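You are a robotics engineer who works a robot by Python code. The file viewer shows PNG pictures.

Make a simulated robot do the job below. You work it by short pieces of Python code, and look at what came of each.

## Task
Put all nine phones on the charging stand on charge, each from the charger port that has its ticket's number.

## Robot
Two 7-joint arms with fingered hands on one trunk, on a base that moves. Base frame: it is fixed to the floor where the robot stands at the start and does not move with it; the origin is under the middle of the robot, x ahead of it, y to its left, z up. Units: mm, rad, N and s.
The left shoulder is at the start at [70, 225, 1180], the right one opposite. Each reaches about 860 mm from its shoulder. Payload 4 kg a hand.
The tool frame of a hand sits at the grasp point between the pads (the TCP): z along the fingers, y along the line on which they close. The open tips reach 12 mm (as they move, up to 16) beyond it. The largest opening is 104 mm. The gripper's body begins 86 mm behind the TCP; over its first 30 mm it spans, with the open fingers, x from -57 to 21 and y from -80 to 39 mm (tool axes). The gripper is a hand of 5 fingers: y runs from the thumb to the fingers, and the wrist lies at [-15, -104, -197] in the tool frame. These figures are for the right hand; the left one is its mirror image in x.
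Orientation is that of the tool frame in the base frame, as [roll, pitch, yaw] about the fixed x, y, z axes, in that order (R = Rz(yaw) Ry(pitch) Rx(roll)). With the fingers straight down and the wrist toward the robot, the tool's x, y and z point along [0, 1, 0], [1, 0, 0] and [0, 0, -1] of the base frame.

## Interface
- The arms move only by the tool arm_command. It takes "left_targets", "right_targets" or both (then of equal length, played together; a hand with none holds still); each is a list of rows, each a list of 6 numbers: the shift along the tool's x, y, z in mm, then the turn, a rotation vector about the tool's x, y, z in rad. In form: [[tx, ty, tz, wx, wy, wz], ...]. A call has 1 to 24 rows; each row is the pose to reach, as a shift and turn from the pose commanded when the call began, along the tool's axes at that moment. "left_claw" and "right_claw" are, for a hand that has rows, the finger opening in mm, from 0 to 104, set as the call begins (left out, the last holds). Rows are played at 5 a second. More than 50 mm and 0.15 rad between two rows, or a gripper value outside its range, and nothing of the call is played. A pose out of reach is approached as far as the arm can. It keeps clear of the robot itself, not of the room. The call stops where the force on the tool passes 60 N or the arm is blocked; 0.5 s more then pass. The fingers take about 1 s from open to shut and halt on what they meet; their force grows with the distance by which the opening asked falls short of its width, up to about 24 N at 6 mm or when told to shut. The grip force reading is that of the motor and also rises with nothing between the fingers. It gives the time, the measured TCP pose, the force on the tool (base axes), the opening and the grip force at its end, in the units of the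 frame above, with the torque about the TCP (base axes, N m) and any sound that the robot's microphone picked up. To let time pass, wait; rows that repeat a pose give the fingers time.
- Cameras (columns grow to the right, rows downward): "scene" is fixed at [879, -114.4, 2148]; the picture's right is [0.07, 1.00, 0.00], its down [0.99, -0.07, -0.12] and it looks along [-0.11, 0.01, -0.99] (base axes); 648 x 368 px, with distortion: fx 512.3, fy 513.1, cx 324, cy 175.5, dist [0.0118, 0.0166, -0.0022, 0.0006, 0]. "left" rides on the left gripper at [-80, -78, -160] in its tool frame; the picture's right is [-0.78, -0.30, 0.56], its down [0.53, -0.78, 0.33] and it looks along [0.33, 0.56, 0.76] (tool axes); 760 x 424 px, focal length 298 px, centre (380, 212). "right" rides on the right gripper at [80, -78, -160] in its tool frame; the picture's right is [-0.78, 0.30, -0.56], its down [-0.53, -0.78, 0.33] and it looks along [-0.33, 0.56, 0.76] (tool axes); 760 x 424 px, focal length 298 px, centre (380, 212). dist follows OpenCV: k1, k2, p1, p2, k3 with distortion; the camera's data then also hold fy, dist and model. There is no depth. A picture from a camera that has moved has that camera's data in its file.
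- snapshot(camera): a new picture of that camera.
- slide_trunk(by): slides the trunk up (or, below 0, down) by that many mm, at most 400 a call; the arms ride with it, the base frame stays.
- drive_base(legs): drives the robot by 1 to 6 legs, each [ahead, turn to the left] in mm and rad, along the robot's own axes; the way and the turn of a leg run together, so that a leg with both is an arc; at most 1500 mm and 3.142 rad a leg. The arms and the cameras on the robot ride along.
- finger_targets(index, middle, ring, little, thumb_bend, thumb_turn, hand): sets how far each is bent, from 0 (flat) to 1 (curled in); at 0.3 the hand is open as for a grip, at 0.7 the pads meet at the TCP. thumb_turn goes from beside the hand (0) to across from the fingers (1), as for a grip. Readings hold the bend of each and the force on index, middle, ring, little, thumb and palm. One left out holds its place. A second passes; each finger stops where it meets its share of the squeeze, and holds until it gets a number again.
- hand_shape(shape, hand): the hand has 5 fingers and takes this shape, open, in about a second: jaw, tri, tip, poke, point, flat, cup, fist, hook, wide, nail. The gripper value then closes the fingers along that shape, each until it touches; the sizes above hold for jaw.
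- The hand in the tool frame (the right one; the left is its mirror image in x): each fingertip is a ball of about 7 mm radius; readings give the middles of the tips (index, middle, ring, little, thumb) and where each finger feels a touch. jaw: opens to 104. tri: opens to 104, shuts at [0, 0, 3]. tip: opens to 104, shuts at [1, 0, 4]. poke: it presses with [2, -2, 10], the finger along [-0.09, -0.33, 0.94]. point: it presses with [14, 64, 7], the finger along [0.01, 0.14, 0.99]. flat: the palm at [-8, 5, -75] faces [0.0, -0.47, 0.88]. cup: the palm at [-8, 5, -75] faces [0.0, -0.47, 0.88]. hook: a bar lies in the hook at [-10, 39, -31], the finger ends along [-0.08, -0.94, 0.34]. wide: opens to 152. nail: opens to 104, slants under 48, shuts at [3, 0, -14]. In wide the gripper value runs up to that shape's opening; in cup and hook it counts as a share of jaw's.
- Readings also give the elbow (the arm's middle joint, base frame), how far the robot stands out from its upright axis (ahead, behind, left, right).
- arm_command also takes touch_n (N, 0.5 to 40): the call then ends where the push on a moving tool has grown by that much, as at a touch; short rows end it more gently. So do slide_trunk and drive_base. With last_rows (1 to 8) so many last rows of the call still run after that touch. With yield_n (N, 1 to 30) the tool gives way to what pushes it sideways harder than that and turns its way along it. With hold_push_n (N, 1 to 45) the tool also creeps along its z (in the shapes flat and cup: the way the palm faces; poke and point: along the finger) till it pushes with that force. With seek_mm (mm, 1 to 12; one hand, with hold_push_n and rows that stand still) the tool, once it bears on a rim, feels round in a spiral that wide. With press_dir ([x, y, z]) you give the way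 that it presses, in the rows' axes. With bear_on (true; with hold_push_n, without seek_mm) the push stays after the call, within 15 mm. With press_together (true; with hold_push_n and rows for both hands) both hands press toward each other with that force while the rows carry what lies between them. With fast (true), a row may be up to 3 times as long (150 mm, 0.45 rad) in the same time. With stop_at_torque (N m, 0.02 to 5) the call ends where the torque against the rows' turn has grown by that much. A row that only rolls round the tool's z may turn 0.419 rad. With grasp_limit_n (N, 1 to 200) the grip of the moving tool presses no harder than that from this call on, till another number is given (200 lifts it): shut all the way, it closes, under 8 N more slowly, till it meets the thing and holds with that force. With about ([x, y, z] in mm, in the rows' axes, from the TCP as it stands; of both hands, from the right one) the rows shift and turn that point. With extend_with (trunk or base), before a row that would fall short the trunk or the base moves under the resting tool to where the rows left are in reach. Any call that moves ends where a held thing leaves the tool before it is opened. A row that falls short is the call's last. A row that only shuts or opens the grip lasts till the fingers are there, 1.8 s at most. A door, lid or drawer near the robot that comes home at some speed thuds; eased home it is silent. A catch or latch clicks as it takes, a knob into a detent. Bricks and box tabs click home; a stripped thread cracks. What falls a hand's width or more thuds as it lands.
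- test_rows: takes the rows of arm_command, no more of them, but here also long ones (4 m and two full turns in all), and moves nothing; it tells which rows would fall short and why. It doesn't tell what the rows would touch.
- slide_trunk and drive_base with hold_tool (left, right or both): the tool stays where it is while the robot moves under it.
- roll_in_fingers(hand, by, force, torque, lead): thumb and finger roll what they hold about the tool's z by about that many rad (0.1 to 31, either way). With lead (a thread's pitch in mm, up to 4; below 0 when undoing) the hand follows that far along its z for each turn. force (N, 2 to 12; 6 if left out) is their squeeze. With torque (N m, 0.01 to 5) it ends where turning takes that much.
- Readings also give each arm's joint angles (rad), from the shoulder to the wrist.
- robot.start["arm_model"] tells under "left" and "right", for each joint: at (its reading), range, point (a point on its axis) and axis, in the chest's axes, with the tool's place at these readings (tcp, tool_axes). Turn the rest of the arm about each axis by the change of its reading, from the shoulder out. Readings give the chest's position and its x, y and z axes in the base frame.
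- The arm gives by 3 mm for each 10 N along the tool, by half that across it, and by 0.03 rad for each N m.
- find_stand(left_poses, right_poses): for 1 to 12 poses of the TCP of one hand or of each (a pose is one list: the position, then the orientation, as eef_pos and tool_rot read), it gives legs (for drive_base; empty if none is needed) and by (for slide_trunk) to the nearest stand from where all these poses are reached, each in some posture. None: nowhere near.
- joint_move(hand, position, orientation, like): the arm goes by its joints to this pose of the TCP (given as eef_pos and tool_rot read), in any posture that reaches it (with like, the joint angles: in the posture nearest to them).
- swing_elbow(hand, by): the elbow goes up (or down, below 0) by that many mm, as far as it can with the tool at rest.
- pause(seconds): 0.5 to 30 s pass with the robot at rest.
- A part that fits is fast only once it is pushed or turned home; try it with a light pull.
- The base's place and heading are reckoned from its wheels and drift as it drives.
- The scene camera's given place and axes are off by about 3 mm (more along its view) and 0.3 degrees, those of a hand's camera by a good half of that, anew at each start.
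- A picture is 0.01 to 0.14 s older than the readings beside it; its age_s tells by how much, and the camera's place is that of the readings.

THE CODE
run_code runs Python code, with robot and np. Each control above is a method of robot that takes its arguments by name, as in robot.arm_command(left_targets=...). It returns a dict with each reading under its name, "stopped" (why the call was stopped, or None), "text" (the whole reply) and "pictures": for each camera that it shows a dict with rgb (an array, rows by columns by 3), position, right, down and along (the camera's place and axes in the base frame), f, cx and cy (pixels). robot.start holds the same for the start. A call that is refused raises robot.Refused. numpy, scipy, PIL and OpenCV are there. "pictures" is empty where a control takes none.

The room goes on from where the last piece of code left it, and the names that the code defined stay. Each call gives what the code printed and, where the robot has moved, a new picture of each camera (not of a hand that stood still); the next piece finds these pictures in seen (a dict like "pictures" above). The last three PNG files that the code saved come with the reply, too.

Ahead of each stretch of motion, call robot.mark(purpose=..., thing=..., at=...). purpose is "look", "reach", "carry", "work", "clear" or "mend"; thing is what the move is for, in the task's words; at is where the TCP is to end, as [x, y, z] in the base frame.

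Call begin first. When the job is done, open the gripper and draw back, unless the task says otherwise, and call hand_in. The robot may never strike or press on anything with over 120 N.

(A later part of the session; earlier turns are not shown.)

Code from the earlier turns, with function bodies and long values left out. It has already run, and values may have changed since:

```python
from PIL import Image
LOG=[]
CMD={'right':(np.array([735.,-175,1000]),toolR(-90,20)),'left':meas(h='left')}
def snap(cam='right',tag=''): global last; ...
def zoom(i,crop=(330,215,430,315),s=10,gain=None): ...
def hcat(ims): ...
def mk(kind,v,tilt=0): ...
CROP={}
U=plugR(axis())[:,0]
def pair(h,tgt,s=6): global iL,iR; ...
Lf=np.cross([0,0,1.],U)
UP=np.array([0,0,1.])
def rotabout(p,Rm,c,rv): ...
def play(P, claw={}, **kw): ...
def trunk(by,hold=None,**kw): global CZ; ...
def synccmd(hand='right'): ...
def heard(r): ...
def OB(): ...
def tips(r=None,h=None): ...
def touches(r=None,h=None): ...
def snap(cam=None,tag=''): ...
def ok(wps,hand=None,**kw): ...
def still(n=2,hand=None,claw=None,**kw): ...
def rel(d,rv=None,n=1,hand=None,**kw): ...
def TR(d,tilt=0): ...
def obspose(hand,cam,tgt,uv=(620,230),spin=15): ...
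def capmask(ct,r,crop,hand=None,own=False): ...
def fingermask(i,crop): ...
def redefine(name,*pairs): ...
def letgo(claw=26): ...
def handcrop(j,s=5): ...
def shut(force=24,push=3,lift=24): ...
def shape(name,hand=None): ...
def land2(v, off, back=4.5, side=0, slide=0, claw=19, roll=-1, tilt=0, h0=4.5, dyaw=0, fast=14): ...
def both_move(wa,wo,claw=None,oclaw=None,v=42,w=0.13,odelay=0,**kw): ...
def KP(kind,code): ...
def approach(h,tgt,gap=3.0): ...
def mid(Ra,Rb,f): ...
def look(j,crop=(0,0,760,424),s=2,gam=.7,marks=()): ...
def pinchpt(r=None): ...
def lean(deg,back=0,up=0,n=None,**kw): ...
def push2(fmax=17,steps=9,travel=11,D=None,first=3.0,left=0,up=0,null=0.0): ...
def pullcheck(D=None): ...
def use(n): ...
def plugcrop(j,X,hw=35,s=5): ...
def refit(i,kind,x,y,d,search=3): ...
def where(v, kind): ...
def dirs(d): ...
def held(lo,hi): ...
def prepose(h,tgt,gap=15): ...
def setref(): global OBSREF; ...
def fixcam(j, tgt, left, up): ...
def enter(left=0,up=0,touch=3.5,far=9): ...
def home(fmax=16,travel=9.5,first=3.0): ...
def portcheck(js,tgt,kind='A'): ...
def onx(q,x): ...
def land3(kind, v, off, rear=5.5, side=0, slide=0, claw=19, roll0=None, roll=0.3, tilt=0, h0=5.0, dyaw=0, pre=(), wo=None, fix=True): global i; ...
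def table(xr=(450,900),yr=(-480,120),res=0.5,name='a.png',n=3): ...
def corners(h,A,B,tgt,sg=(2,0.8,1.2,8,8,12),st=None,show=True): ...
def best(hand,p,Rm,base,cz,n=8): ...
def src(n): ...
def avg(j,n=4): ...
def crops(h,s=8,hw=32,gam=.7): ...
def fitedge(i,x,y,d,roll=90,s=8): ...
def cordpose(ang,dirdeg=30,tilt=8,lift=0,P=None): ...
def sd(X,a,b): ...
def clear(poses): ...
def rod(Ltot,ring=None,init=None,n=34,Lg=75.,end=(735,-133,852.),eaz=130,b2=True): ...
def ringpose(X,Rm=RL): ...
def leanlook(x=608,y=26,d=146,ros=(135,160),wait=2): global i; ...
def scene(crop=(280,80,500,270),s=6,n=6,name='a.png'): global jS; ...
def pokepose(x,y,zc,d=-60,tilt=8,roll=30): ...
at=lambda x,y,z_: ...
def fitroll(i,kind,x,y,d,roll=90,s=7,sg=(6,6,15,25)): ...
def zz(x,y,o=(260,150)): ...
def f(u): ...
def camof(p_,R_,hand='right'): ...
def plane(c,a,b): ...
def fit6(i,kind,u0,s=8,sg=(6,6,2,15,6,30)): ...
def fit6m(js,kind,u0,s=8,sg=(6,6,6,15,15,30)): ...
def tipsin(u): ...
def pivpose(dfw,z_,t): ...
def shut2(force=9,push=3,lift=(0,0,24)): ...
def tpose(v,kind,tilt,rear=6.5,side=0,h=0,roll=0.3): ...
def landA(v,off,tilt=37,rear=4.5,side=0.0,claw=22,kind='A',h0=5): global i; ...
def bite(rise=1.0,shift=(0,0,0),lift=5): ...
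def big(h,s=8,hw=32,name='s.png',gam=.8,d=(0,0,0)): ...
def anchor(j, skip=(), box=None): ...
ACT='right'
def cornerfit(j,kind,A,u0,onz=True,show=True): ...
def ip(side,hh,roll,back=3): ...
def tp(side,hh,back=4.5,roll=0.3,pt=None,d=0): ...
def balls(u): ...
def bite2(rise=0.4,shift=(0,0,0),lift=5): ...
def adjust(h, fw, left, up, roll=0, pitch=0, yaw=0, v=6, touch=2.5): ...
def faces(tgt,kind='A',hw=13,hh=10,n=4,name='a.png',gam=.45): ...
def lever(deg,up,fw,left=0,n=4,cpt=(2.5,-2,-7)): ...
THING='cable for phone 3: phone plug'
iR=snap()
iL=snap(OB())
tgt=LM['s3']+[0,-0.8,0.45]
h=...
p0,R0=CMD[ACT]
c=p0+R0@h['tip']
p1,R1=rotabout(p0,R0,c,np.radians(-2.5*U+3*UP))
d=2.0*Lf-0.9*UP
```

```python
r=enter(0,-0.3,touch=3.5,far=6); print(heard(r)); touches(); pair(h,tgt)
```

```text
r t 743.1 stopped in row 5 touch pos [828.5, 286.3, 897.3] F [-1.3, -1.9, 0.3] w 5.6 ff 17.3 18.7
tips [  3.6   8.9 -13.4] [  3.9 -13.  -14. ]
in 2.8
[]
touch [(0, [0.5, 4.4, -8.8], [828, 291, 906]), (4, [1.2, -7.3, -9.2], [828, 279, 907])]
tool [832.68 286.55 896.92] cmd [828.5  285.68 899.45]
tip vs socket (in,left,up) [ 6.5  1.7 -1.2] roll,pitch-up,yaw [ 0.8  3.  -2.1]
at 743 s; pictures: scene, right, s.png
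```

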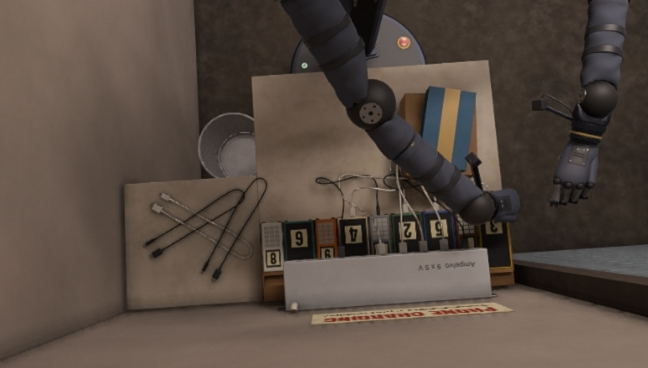

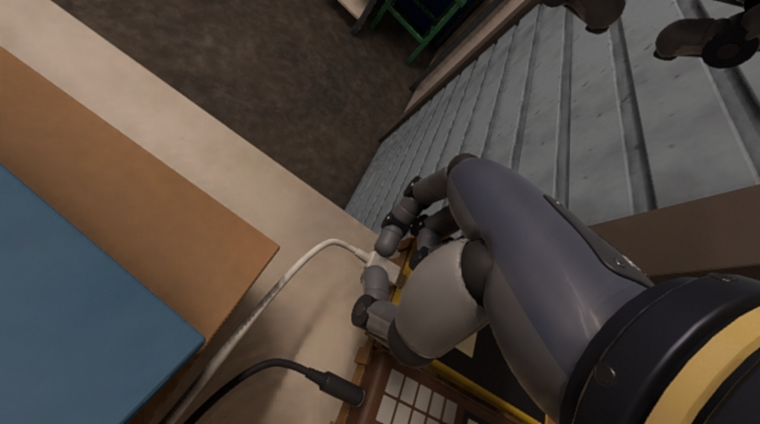

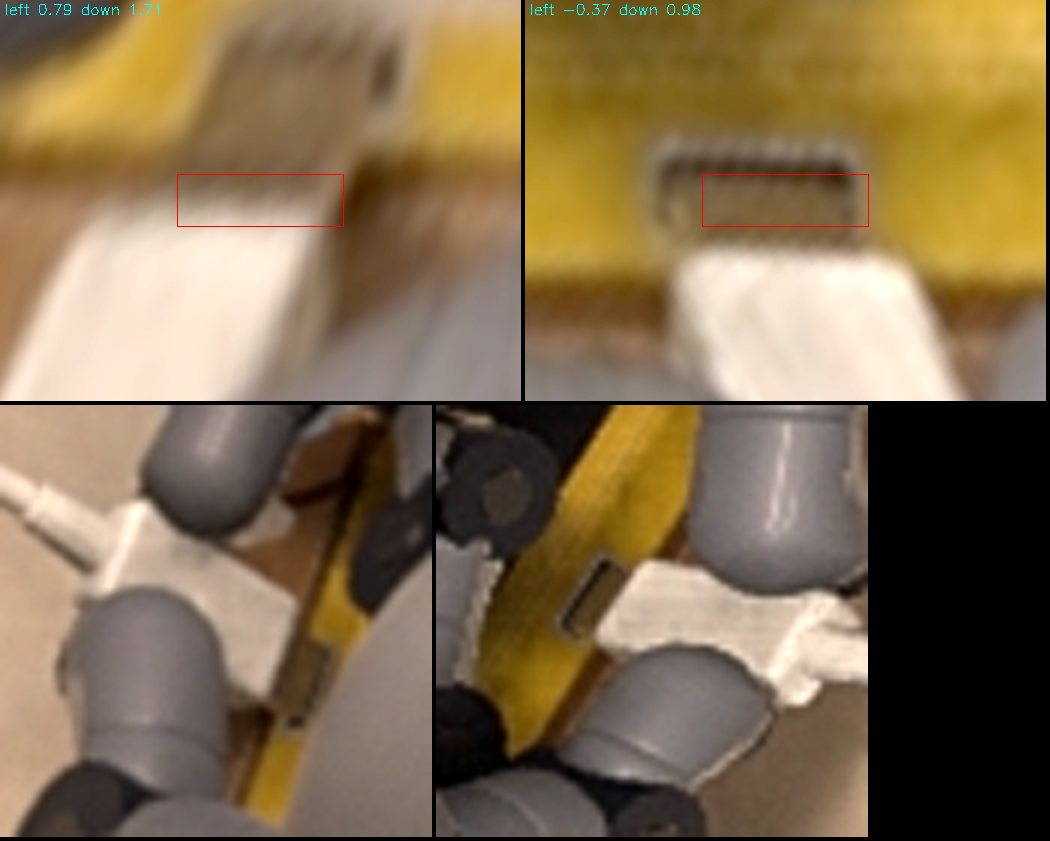

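```python
got=push2(fmax=14,steps=7,first=3.5,left=-0.8,up=0,travel=9); pair(h,tgt)
```

```text
r t 743.6  pos [829.2, 284.7, 898.1] F [-4.9, -1.6, -1.4] w 5.6 ff 17.0 18.9
r t 744.1  pos [829.9, 284.7, 897.2] F [-7.7, -1.4, -1.0] w 5.5 ff 17.1 19.6
r t 744.3  pos [830.0, 284.6, 897.1] F [-8.5, -1.8, -0.8] w 5.5 ff 17.2 19.5
r t 745.0  pos [832.8, 286.3, 895.6] F [-8.5, -2.1, -0.7] w 5.4 ff 16.9 19.9
r t 745.3  pos [832.8, 286.3, 895.6] F [-7.2, -3.8, -0.8] w 5.2 ff 16.6 19.7
r t 745.6  pos [832.8, 286.2, 895.6] F [-7.4, -0.8, -0.7] w 5.2 ff 16.6 19.7
r t 745.9  pos [832.8, 286.3, 895.6] F [-7.6, -3.0, -0.6] w 5.2 ff 16.7 19.6
travel 4.3
tips [  4.7   8.4 -12.8] [  5.1 -12.7 -14.1]
touch [(0, [2.1, 3.3, -8.9], [831, 290, 904]), (4, [1.4, -8.6, -8.4], [832, 278, 904])]
tool [834.64 286.34 895.6 ] cmd [847.59 284.77 899.45]
tip vs socket (in,left,up) [ 8.5  1.5 -2.6] roll,pitch-up,yaw [ 0.8  2.8 -1.9]
at 746 s; pictures: scene, right, t.png, s.png
```

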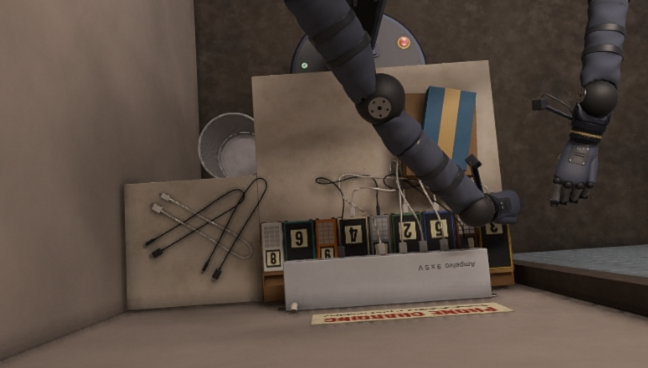

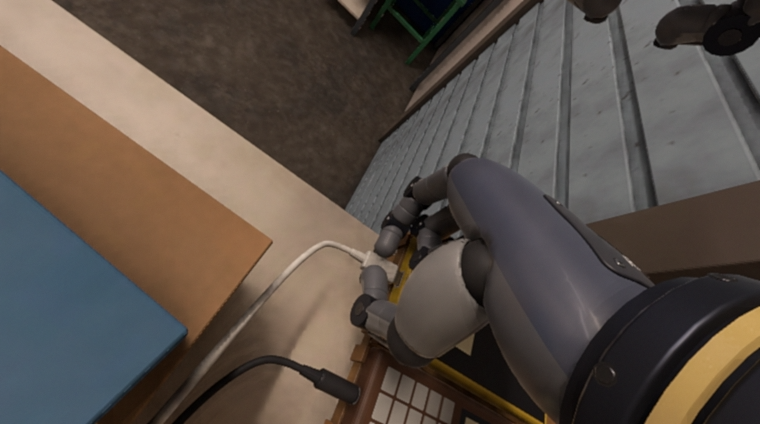

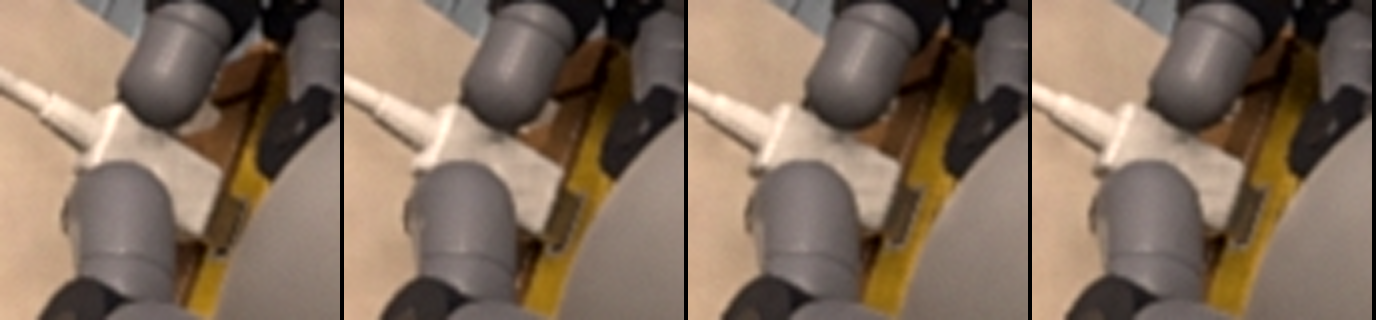

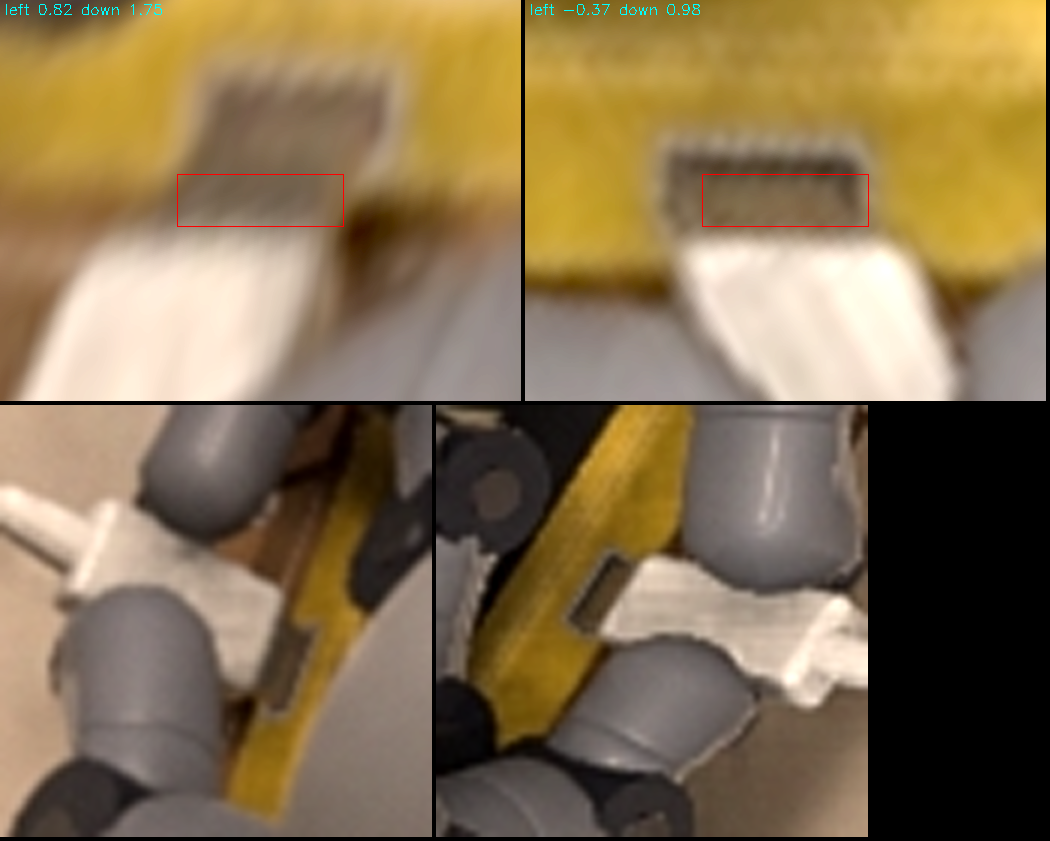

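```python
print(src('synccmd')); print(last['text']); print(synccmd(ACT),CMD[ACT][0]); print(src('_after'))
```

```text
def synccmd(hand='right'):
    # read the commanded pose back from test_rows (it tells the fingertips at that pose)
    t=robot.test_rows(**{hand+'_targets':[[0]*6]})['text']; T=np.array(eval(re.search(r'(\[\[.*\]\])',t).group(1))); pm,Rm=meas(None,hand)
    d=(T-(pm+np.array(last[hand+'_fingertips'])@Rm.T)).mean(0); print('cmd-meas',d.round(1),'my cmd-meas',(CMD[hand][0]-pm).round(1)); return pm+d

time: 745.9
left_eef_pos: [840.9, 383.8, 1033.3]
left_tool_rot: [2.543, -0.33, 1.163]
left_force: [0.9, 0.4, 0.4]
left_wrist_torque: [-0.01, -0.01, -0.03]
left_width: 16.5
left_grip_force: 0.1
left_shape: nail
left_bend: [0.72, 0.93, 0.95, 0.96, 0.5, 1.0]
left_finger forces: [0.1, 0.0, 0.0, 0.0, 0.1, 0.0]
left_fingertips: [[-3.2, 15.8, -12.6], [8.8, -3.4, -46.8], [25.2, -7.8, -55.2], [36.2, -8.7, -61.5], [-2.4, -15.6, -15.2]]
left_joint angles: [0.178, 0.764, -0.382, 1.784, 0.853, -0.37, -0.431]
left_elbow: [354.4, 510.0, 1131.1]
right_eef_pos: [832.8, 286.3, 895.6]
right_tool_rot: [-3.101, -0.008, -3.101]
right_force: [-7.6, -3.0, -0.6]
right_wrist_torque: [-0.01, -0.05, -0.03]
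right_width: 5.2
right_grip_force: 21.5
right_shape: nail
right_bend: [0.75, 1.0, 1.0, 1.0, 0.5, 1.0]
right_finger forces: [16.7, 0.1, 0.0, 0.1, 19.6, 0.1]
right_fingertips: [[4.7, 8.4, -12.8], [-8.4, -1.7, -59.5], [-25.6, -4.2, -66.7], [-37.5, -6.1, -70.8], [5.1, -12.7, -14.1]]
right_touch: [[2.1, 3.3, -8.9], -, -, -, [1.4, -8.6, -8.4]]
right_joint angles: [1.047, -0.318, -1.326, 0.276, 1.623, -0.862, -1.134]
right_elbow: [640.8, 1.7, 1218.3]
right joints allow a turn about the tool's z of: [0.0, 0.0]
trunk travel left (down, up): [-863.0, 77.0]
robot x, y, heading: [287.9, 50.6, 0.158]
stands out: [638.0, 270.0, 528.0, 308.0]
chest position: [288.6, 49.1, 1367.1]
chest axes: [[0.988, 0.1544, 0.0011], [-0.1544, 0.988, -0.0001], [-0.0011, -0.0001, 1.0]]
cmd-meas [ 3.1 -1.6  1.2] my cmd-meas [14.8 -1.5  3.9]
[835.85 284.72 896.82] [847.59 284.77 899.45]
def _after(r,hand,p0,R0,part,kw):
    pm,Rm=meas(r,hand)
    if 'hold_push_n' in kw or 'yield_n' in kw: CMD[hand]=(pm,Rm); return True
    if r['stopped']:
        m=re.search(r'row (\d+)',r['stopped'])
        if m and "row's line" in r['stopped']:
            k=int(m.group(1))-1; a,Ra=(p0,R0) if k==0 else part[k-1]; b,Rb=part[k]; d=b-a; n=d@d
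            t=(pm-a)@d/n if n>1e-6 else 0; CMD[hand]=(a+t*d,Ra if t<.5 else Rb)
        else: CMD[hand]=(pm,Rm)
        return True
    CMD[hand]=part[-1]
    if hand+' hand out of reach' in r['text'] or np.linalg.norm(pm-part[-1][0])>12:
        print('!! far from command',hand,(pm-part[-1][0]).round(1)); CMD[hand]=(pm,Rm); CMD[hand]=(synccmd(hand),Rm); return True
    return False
at 746 s; pictures: scene
```

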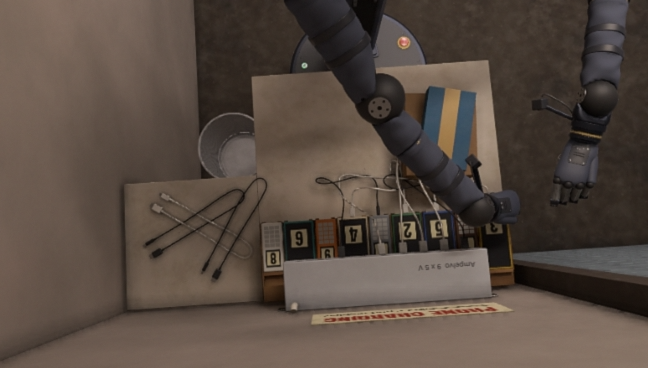

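```python
CMD[ACT]=(np.array([835.85,284.72,896.82]),CMD[ACT][1])
r=rel(-2.2*U+1.5*UP-0.4*Lf); r=trunk(-60,hold='both'); print(r['right_joint angles']); tips(); touches(); print(synccmd(ACT),CMD[ACT][0]); pair(h,tgt)
```

```text
r t 746.5  pos [831.1, 284.2, 897.7] F [-5.1, -1.3, -0.8] w 5.2 ff 17.5 18.3
r t 748.0  pos [831.0, 284.4, 898.1] F [-4.0, -0.6, -1.3] w 5.1 ff 17.4 18.8
l t 748.0  pos [841.9, 384.1, 1034.6] F [0.3, 0.1, -0.9] w 16.5 ff 0.0 0.1
chest [289.3, 49.1, 1310.5] []
[1.114, -0.133, -1.396, 0.696, 1.534, -0.911, -0.806]
tips [  4.4   8.7 -14. ] [  3.9 -13.7 -13.9]
touch [(0, [0.0, 4.6, -8.4], [831, 289, 906]), (4, [2.8, -8.1, -9.0], [829, 277, 907])]
cmd-meas [ 2.9 -0.1  0.9] my cmd-meas [ 2.6 -0.1  0.2]
[833.89 284.29 898.98] [833.65 284.33 898.32]
tool [834.29 286.19 897.32] cmd [833.65 284.33 898.32]
tip vs socket (in,left,up) [ 8.1  1.4 -0.8] roll,pitch-up,yaw [ 0.7  2.9 -2. ]
at 748 s; pictures: scene, s.png
```

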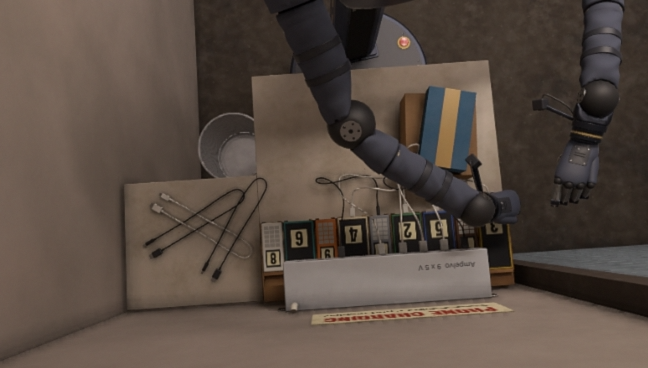

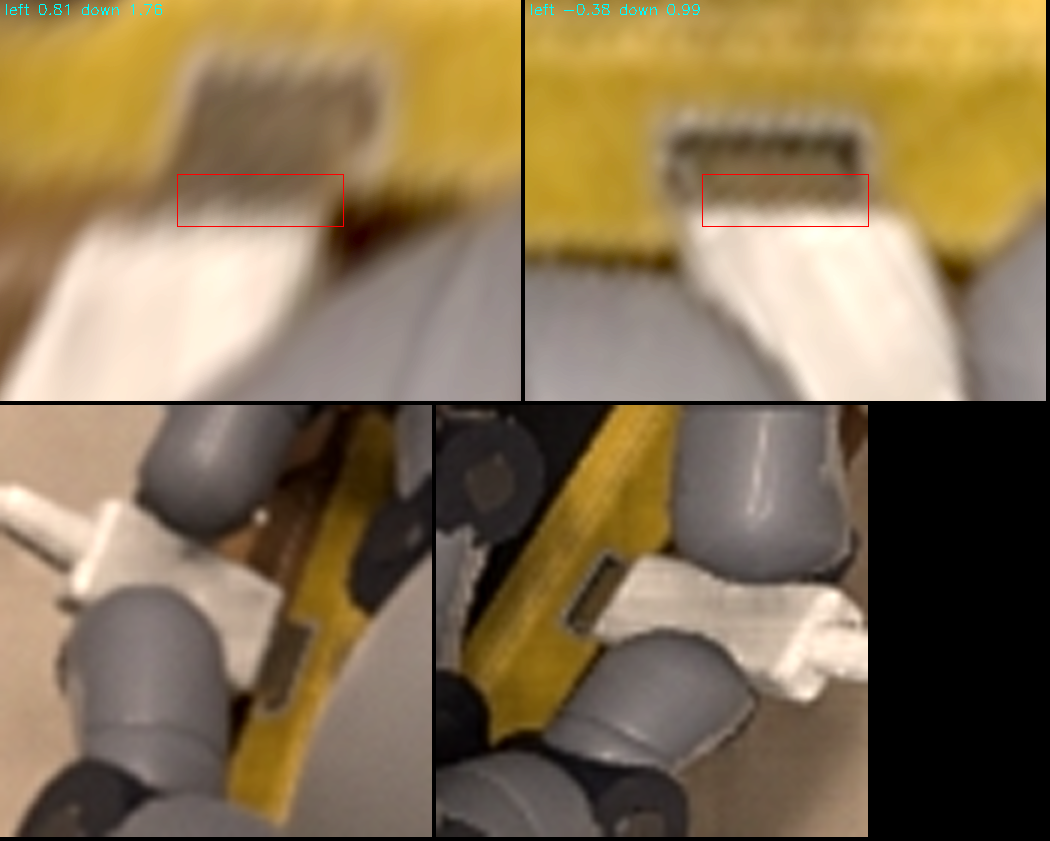

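```python
got=push2(fmax=14,steps=6,first=3.0,left=-0.3,up=-1.0,travel=8); pair(h,tgt)
```

```text
r t 748.5  pos [831.4, 284.5, 897.4] F [-7.9, -1.3, -0.8] w 5.1 ff 17.8 19.5
r t 749.4  pos [835.1, 285.4, 897.2] F [-7.2, -2.3, 1.1] w 5.1 ff 19.2 21.5
r t 750.0  pos [835.4, 285.5, 897.2] F [-11.4, -2.8, 0.2] w 4.8 ff 18.1 22.3
r t 750.7  pos [839.1, 285.7, 897.5] F [-9.0, -3.2, 2.1] w 5.3 ff 18.3 22.4
travel 8.1
tips [  4.1   8.6 -13.7] [  3.9 -13.7 -13.9]
touch [(0, [0.6, 4.4, -8.0], [838, 290, 905]), (4, [1.3, -7.7, -6.4], [838, 278, 904])]
tool [841.28 286.64 897.64] cmd [843.29 283.98 897.32]
tip vs socket (in,left,up) [15.1  1.8 -0.6] roll,pitch-up,yaw [ 0.8  2.8 -2. ]
at 751 s; pictures: scene, right, t.png, s.png
```

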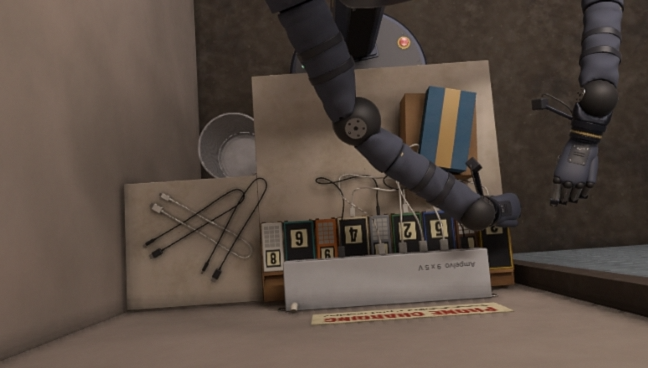

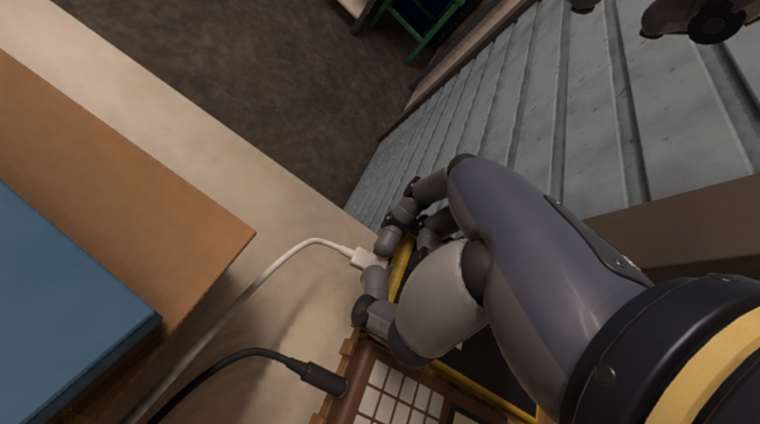

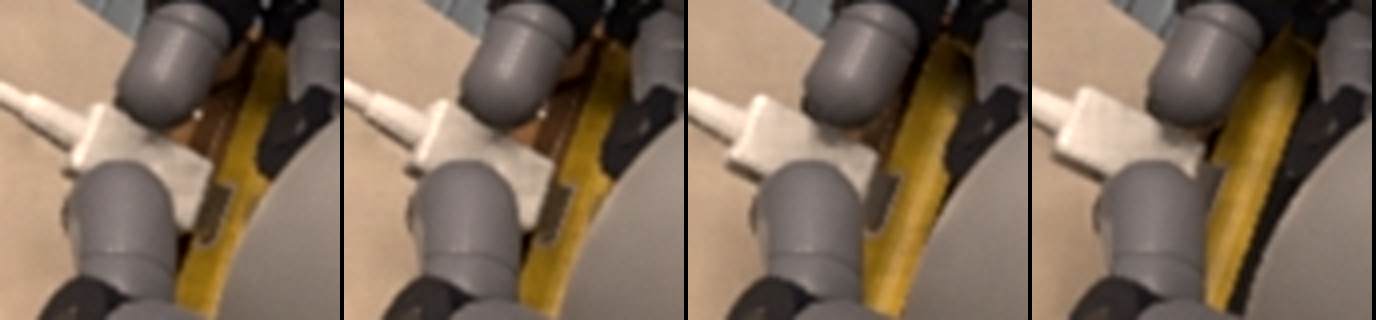

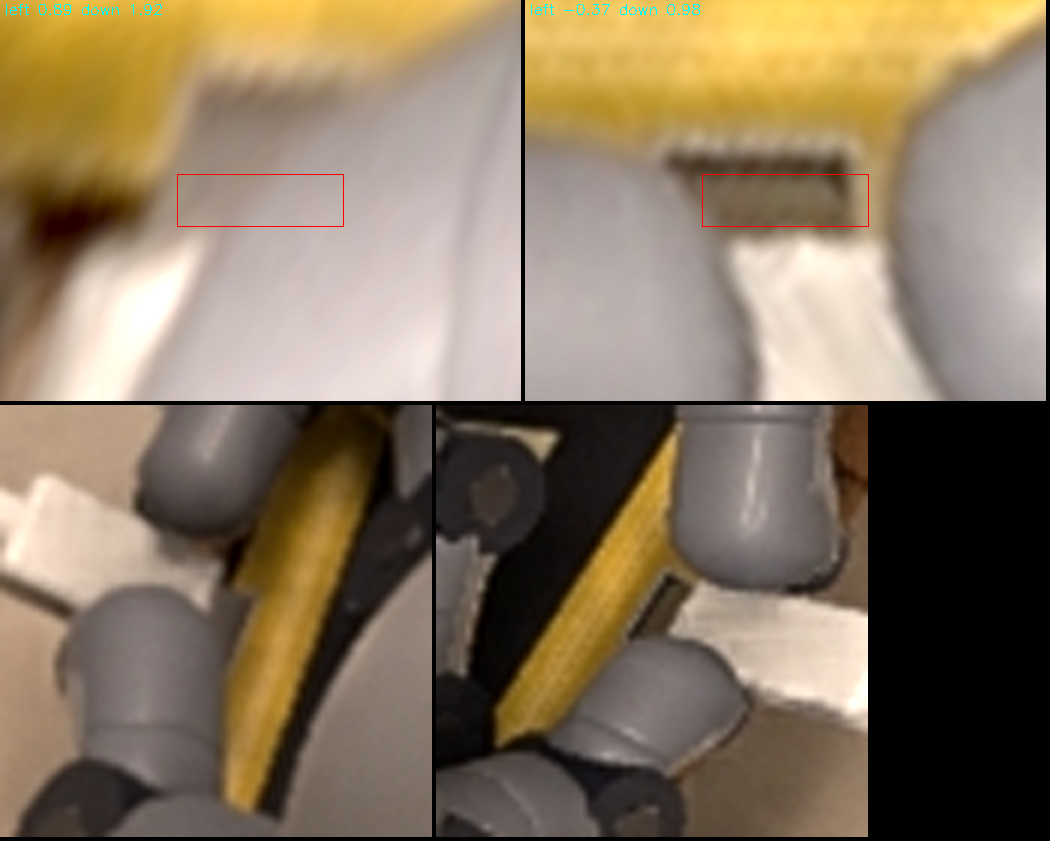

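```python
big(h,d=(-7,0,0),hw=32); print(LOG[iL].get('anch'))
Image.fromarray(look(iL,(440,60,760,330),3)).save('a.png')
```

```text
(3, array([-0.7, -0.3, -1.8]))
at 751 s; pictures: s.png, a.png
```

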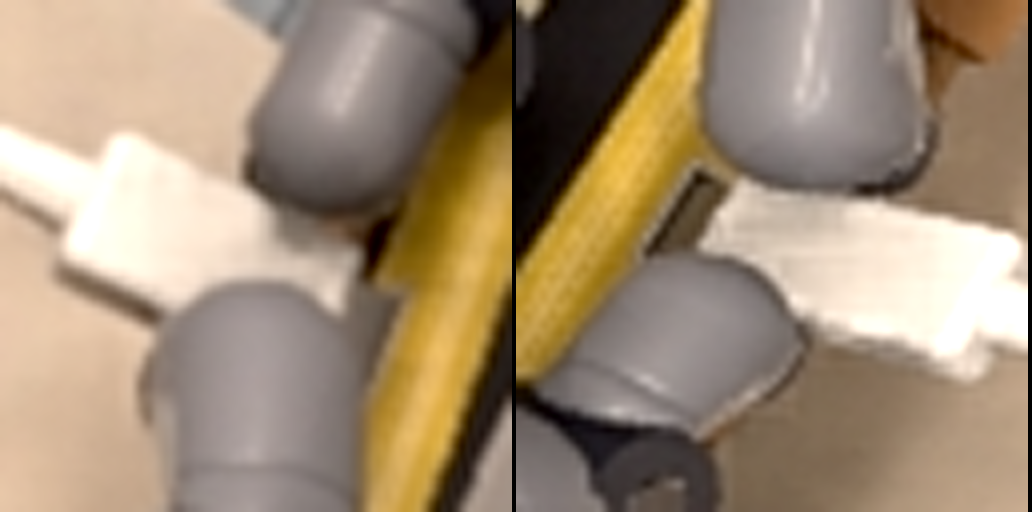

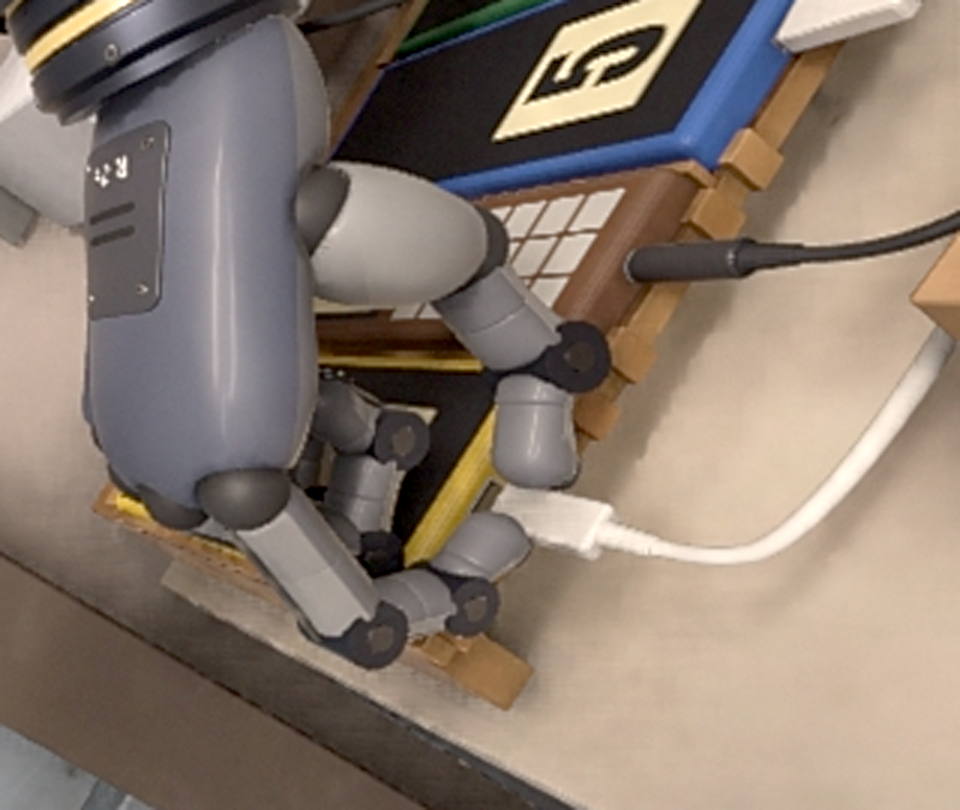

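```python
h1=mk('C',[7,-1.5,-8,0,3,0],0)
h=corners(h1,{'FL':(362,258,1.5),'RL':(120,133),'RR':(65,255),'RRb':(55,268,2)},{'FR':(745,183,1.5),'RL':(940,358),'RLb':(975,380),'RR':(1018,232)},tgt,sg=(4,.8,1.5,10,12,12))
```

```text
corners [ 7.54 -2.59 -5.45 -1.62 12.92  2.57] tool shift [-1.2   0.51 -0.75] tip [-8.77 -3.05 -9.19] res 0.7
tip vs socket (in,left,up) [ 3.5  1.8 -0.9] roll,pitch-up,yaw [ 0.1 12.6  1.3]
at 751 s; pictures: o.png
```

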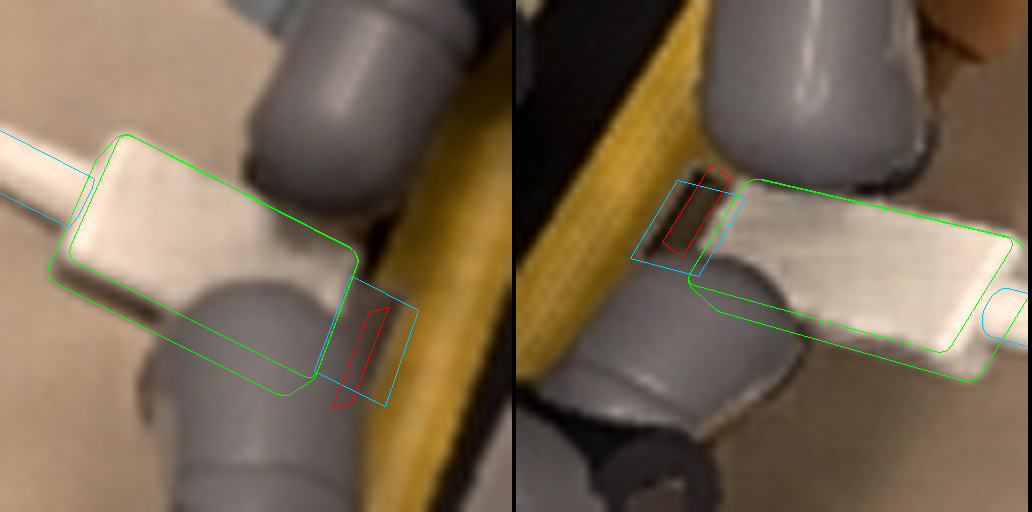

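```python
robot.mark(purpose='mend',thing=THING,at=[829,285,894])
r=rel(-4.5*U-0.9*Lf+0.4*UP,n=2); tips()
r=rel(-2.0*U-0.3*Lf); tips(); touches(); pair(h,tgt)
```

```text
r t 751.7  pos [838.4, 282.4, 899.0] F [-1.8, 0.3, 0.8] w 4.5 ff 19.8 20.2
tips [  4.1   8.6 -13.7] [  2.8 -13.2 -14.5]
r t 752.5  pos [837.4, 283.1, 898.2] F [-0.2, -1.1, 1.1] w 4.5 ff 19.4 21.1
tips [  4.1   8.6 -13.7] [  2.8 -13.2 -14.5]
touch [(0, [-0.3, 4.2, -7.2], [838, 288, 905]), (4, [0.0, -8.3, -6.5], [838, 275, 905])]
tool [841.03 283.32 898.05] cmd [836.79 282.81 897.72]
tip vs socket (in,left,up) [ 4.4 -2.1  0.3] roll,pitch-up,yaw [ 0.  12.9  1.2]
at 753 s; pictures: scene, s.png
```

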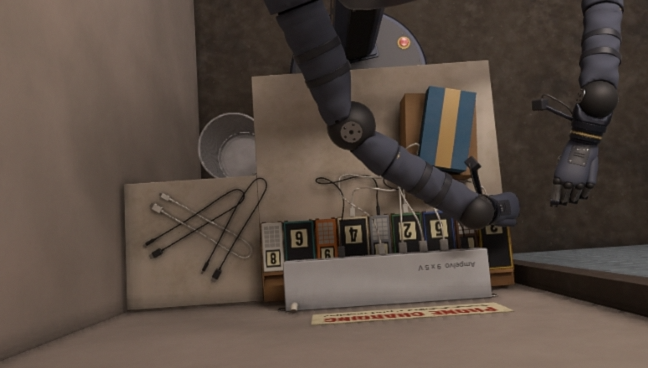

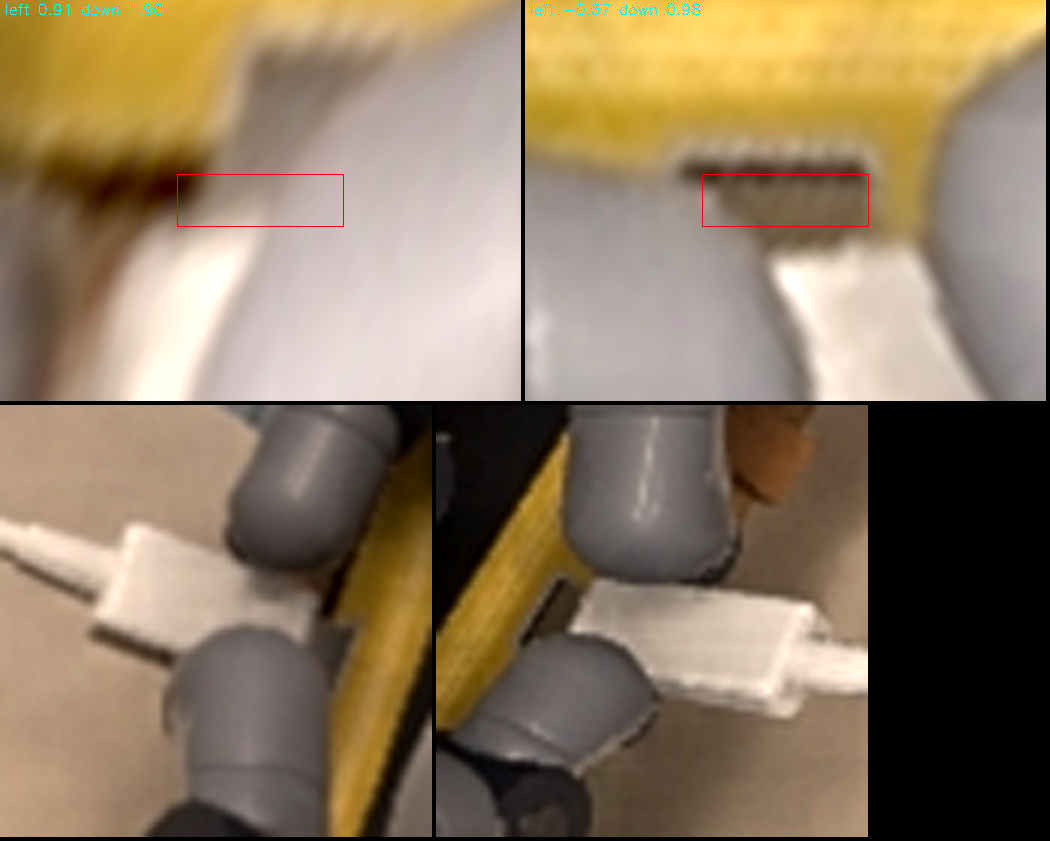

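```python
r=rel(-2.0*U+0.9*Lf); r=still(2); tips(); touches(); pair(h,tgt)
```

```text
r t 753.0  pos [837.0, 284.3, 898.6] F [2.0, -0.2, 2.0] w 4.4 ff 18.6 21.1
r t 753.5  pos [836.9, 284.3, 898.7] F [2.0, -2.7, 1.6] w 4.4 ff 18.1 21.2
tips [  4.1   8.6 -13.7] [  1.9 -13.4 -13.9]
touch [(0, [-0.4, 3.3, -6.0], [837, 288, 905]), (4, [0.4, -7.5, -7.5], [837, 277, 907])]
tool [838.53 284.74 897.21] cmd [834.79 283.73 897.72]
tip vs socket (in,left,up) [ 1.9 -0.7 -0.6] roll,pitch-up,yaw [ 0.  12.8  1.3]
at 754 s; pictures: scene, s.png
```

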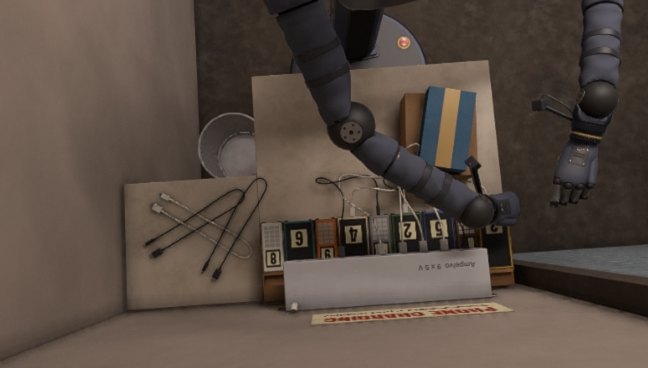

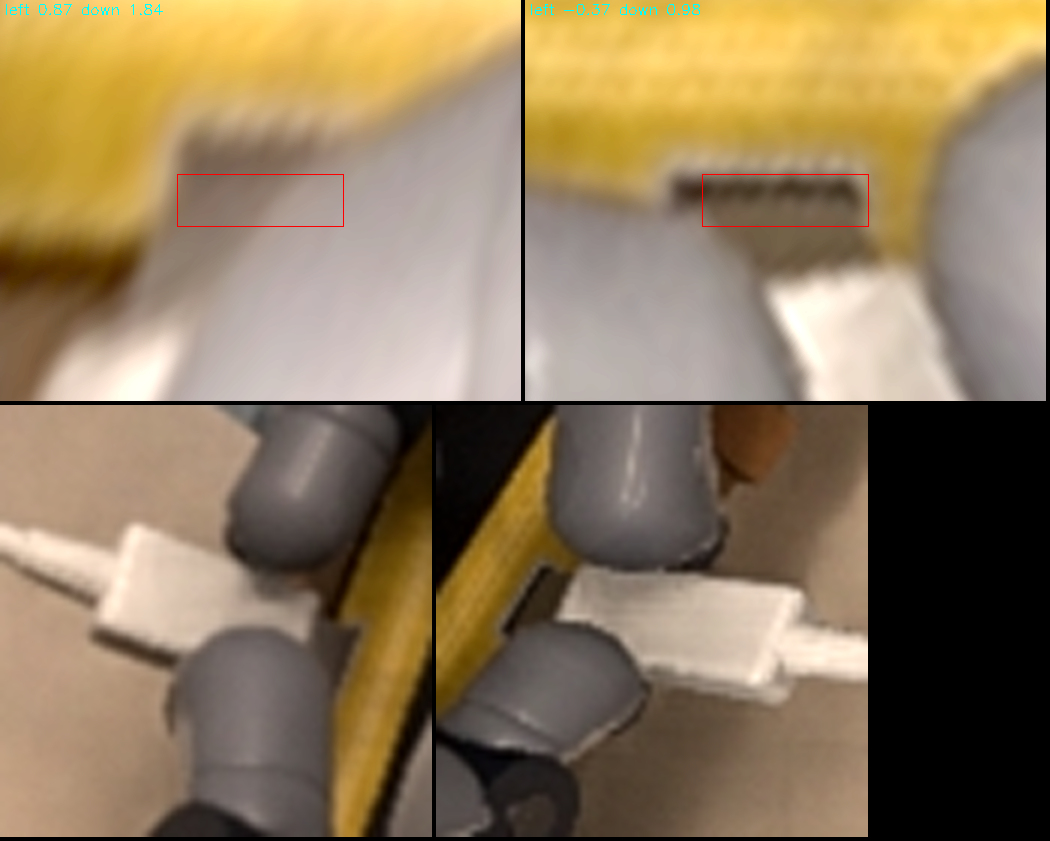

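```python
p0,R0=CMD[ACT]
r=play({ACT:[(p0+3*U+0.4*UP,R0),(p0+6*U+0.5*UP,R0),(p0+6*U+0.5*UP,R0),(p0+3.3*U+0.5*UP,R0)]}); tips()
r=still(2,claw=0,grasp_limit_n=1.5); tips(); touches(); ja=snap()
p0,R0=CMD[ACT]
r=play({ACT:[(p0-s*U-0.22*s*UP,R0) for s in (1.2,2.6,4.0)]}); tips(); touches(); jb=snap()
Image.fromarray(hcat([handcrop(ja,6),handcrop(jb,6)])).save('s.png')
```

```text
r t 754.6  pos [837.7, 283.0, 899.4] F [-2.6, -1.7, 0.3] w 4.4 ff 18.2 21.0
tips [  4.1   8.6 -13.7] [  3.1 -12.8 -13.4]
r t 755.5  pos [837.5, 283.0, 899.0] F [-1.9, -0.6, -0.5] w 6.0 ff 3.0 4.3
tips [  4.1   9.5 -13.1] [  2.1 -13.2 -15.2]
touch [(0, [-1.0, 4.4, -6.3], [838, 288, 905]), (4, [-2.2, -8.1, -7.2], [840, 275, 907])]
r t 756.6  pos [836.0, 282.6, 897.9] F [0.9, -1.5, 0.7] w 7.2 ff 1.1 2.4
tips [  4.1   9.5 -13.1] [  2.1 -13.2 -15.2]
touch [(0, [-0.7, 4.3, -7.8], [837, 287, 906]), (4, [-1.4, -7.9, -7.7], [838, 275, 906])]
at 757 s; pictures: scene, s.png
```

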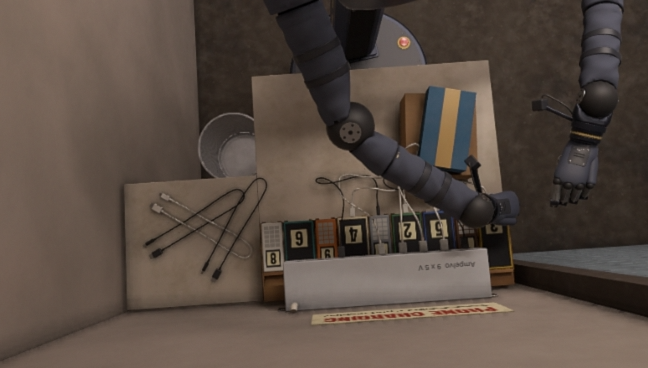

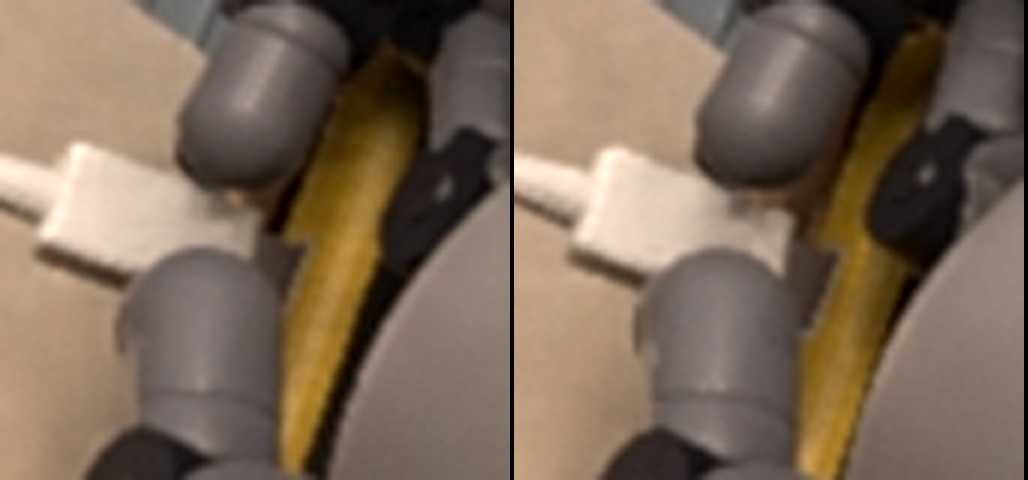

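```python
p0,R0=CMD[ACT]
r=play({ACT:[(p0-s*U-0.3*s*UP-0.1*s*Lf,R0) for s in (1.4,2.8,4.2,5.6,7.0)]}); tips(); touches(); pair(h,tgt); big(h,d=(7,0,0),hw=32)
```

```text
r t 758.1  pos [827.0, 282.3, 896.8] F [-0.7, 0.1, 0.2] w 7.2 ff 1.4 1.9
tips [  4.1   9.5 -13.1] [  2.1 -13.2 -15.2]
touch [(0, [-0.6, 4.1, -7.9], [827, 287, 905]), (4, [-1.4, -7.8, -8.4], [829, 275, 906])]
tool [829.67 283.75 896.66] cmd [827.09 283.07 895.24]
tip vs socket (in,left,up) [-6.9 -1.7 -1.1] roll,pitch-up,yaw [ 0.  12.8  1.3]
at 758 s; pictures: scene, right, s.png
```

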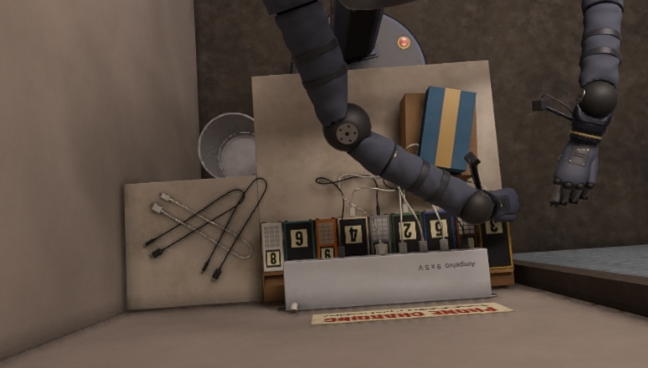

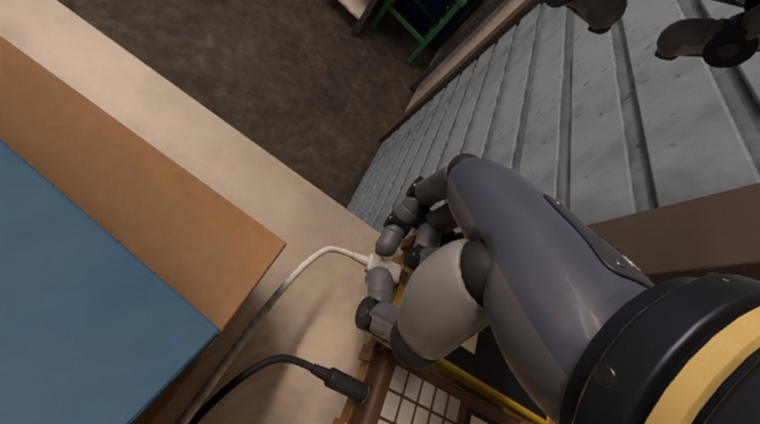

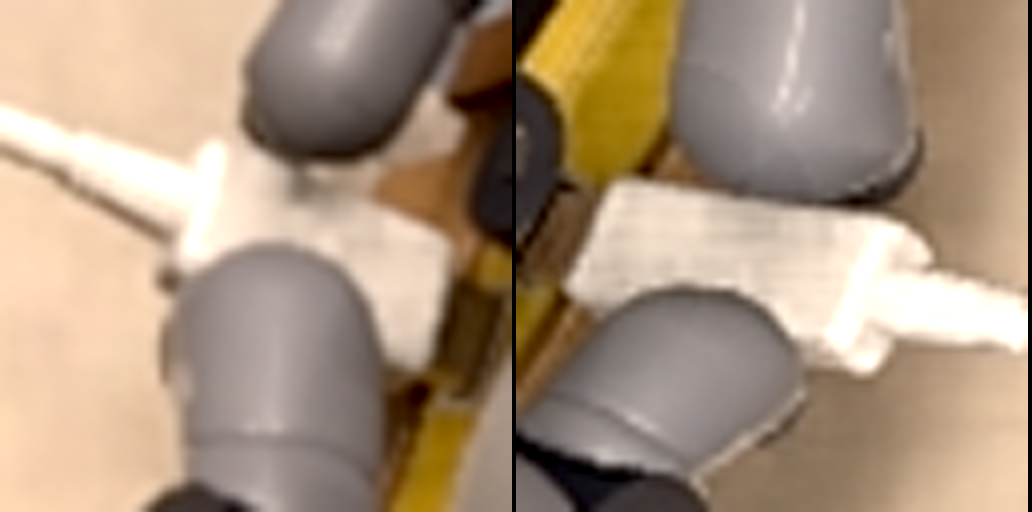

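```python
h1=mk('C',[-2,-1.5,-6.5,3,10,0],0)
h=corners(h1,{'FL':(450,243),'FR':(420,372),'RL':(215,143),'RR':(178,262,1.5)},{'FR':(618,182),'FL':(567,288),'RL':(835,345),'RLb':(872,372),'RR':(885,215),'RRb':(925,245,1.5)},tgt,sg=(4,.8,1.5,10,12,12))
```

```text
corners [-2.75 -1.61 -6.07  2.66 10.3  -3.13] tool shift [-0.13 -0.22 -1.2 ] tip [-19.2   -0.84  -9.06] res 0.5
tip vs socket (in,left,up) [ 3.3  0.7 -2.6] roll,pitch-up,yaw [-5.6 10.   5.4]
at 758 s; pictures: o.png
```

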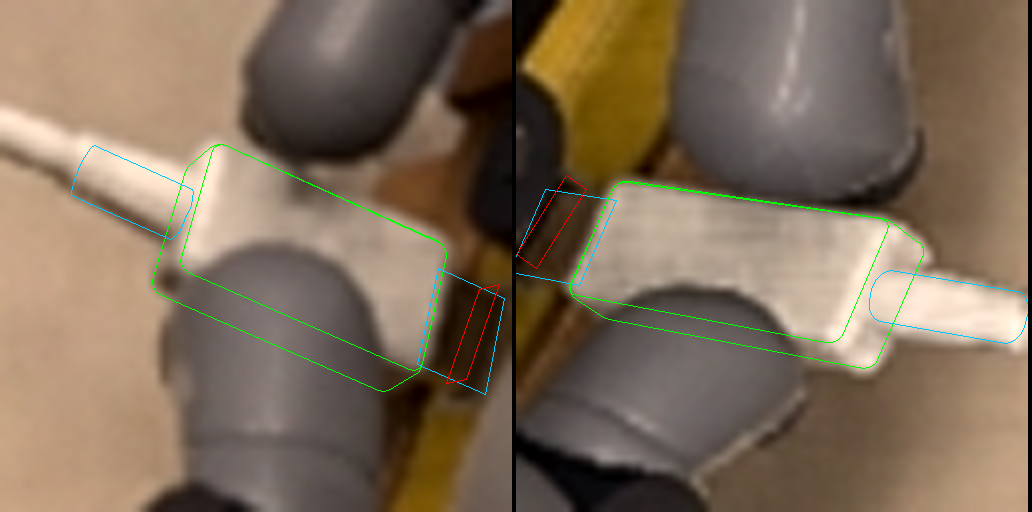

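```python
p0,R0=CMD[ACT]
r=play({ACT:[(p0-1.0*UP+.3*U,R0),(p0-2.0*UP+.5*U,R0),(p0-2.8*UP+.6*U,R0)]}); tips(); touches(); ja=snap(); jb=snap(OB())
Image.fromarray(hcat([zoom(ja,CROP[iR][:4],8),zoom(jb,CROP[iL][:4],8)])).save('s.png')
```

```text
r t 759.0  pos [827.3, 282.2, 893.9] F [0.1, -0.7, 1.5] w 7.2 ff 1.4 2.4
tips [  4.1   9.5 -13.1] [  2.1 -13.2 -15.2]
touch [(0, [-0.8, 3.8, -8.3], [828, 286, 902]), (4, [-2.1, -7.7, -7.6], [830, 275, 902])]
at 759 s; pictures: scene, right, s.png
```

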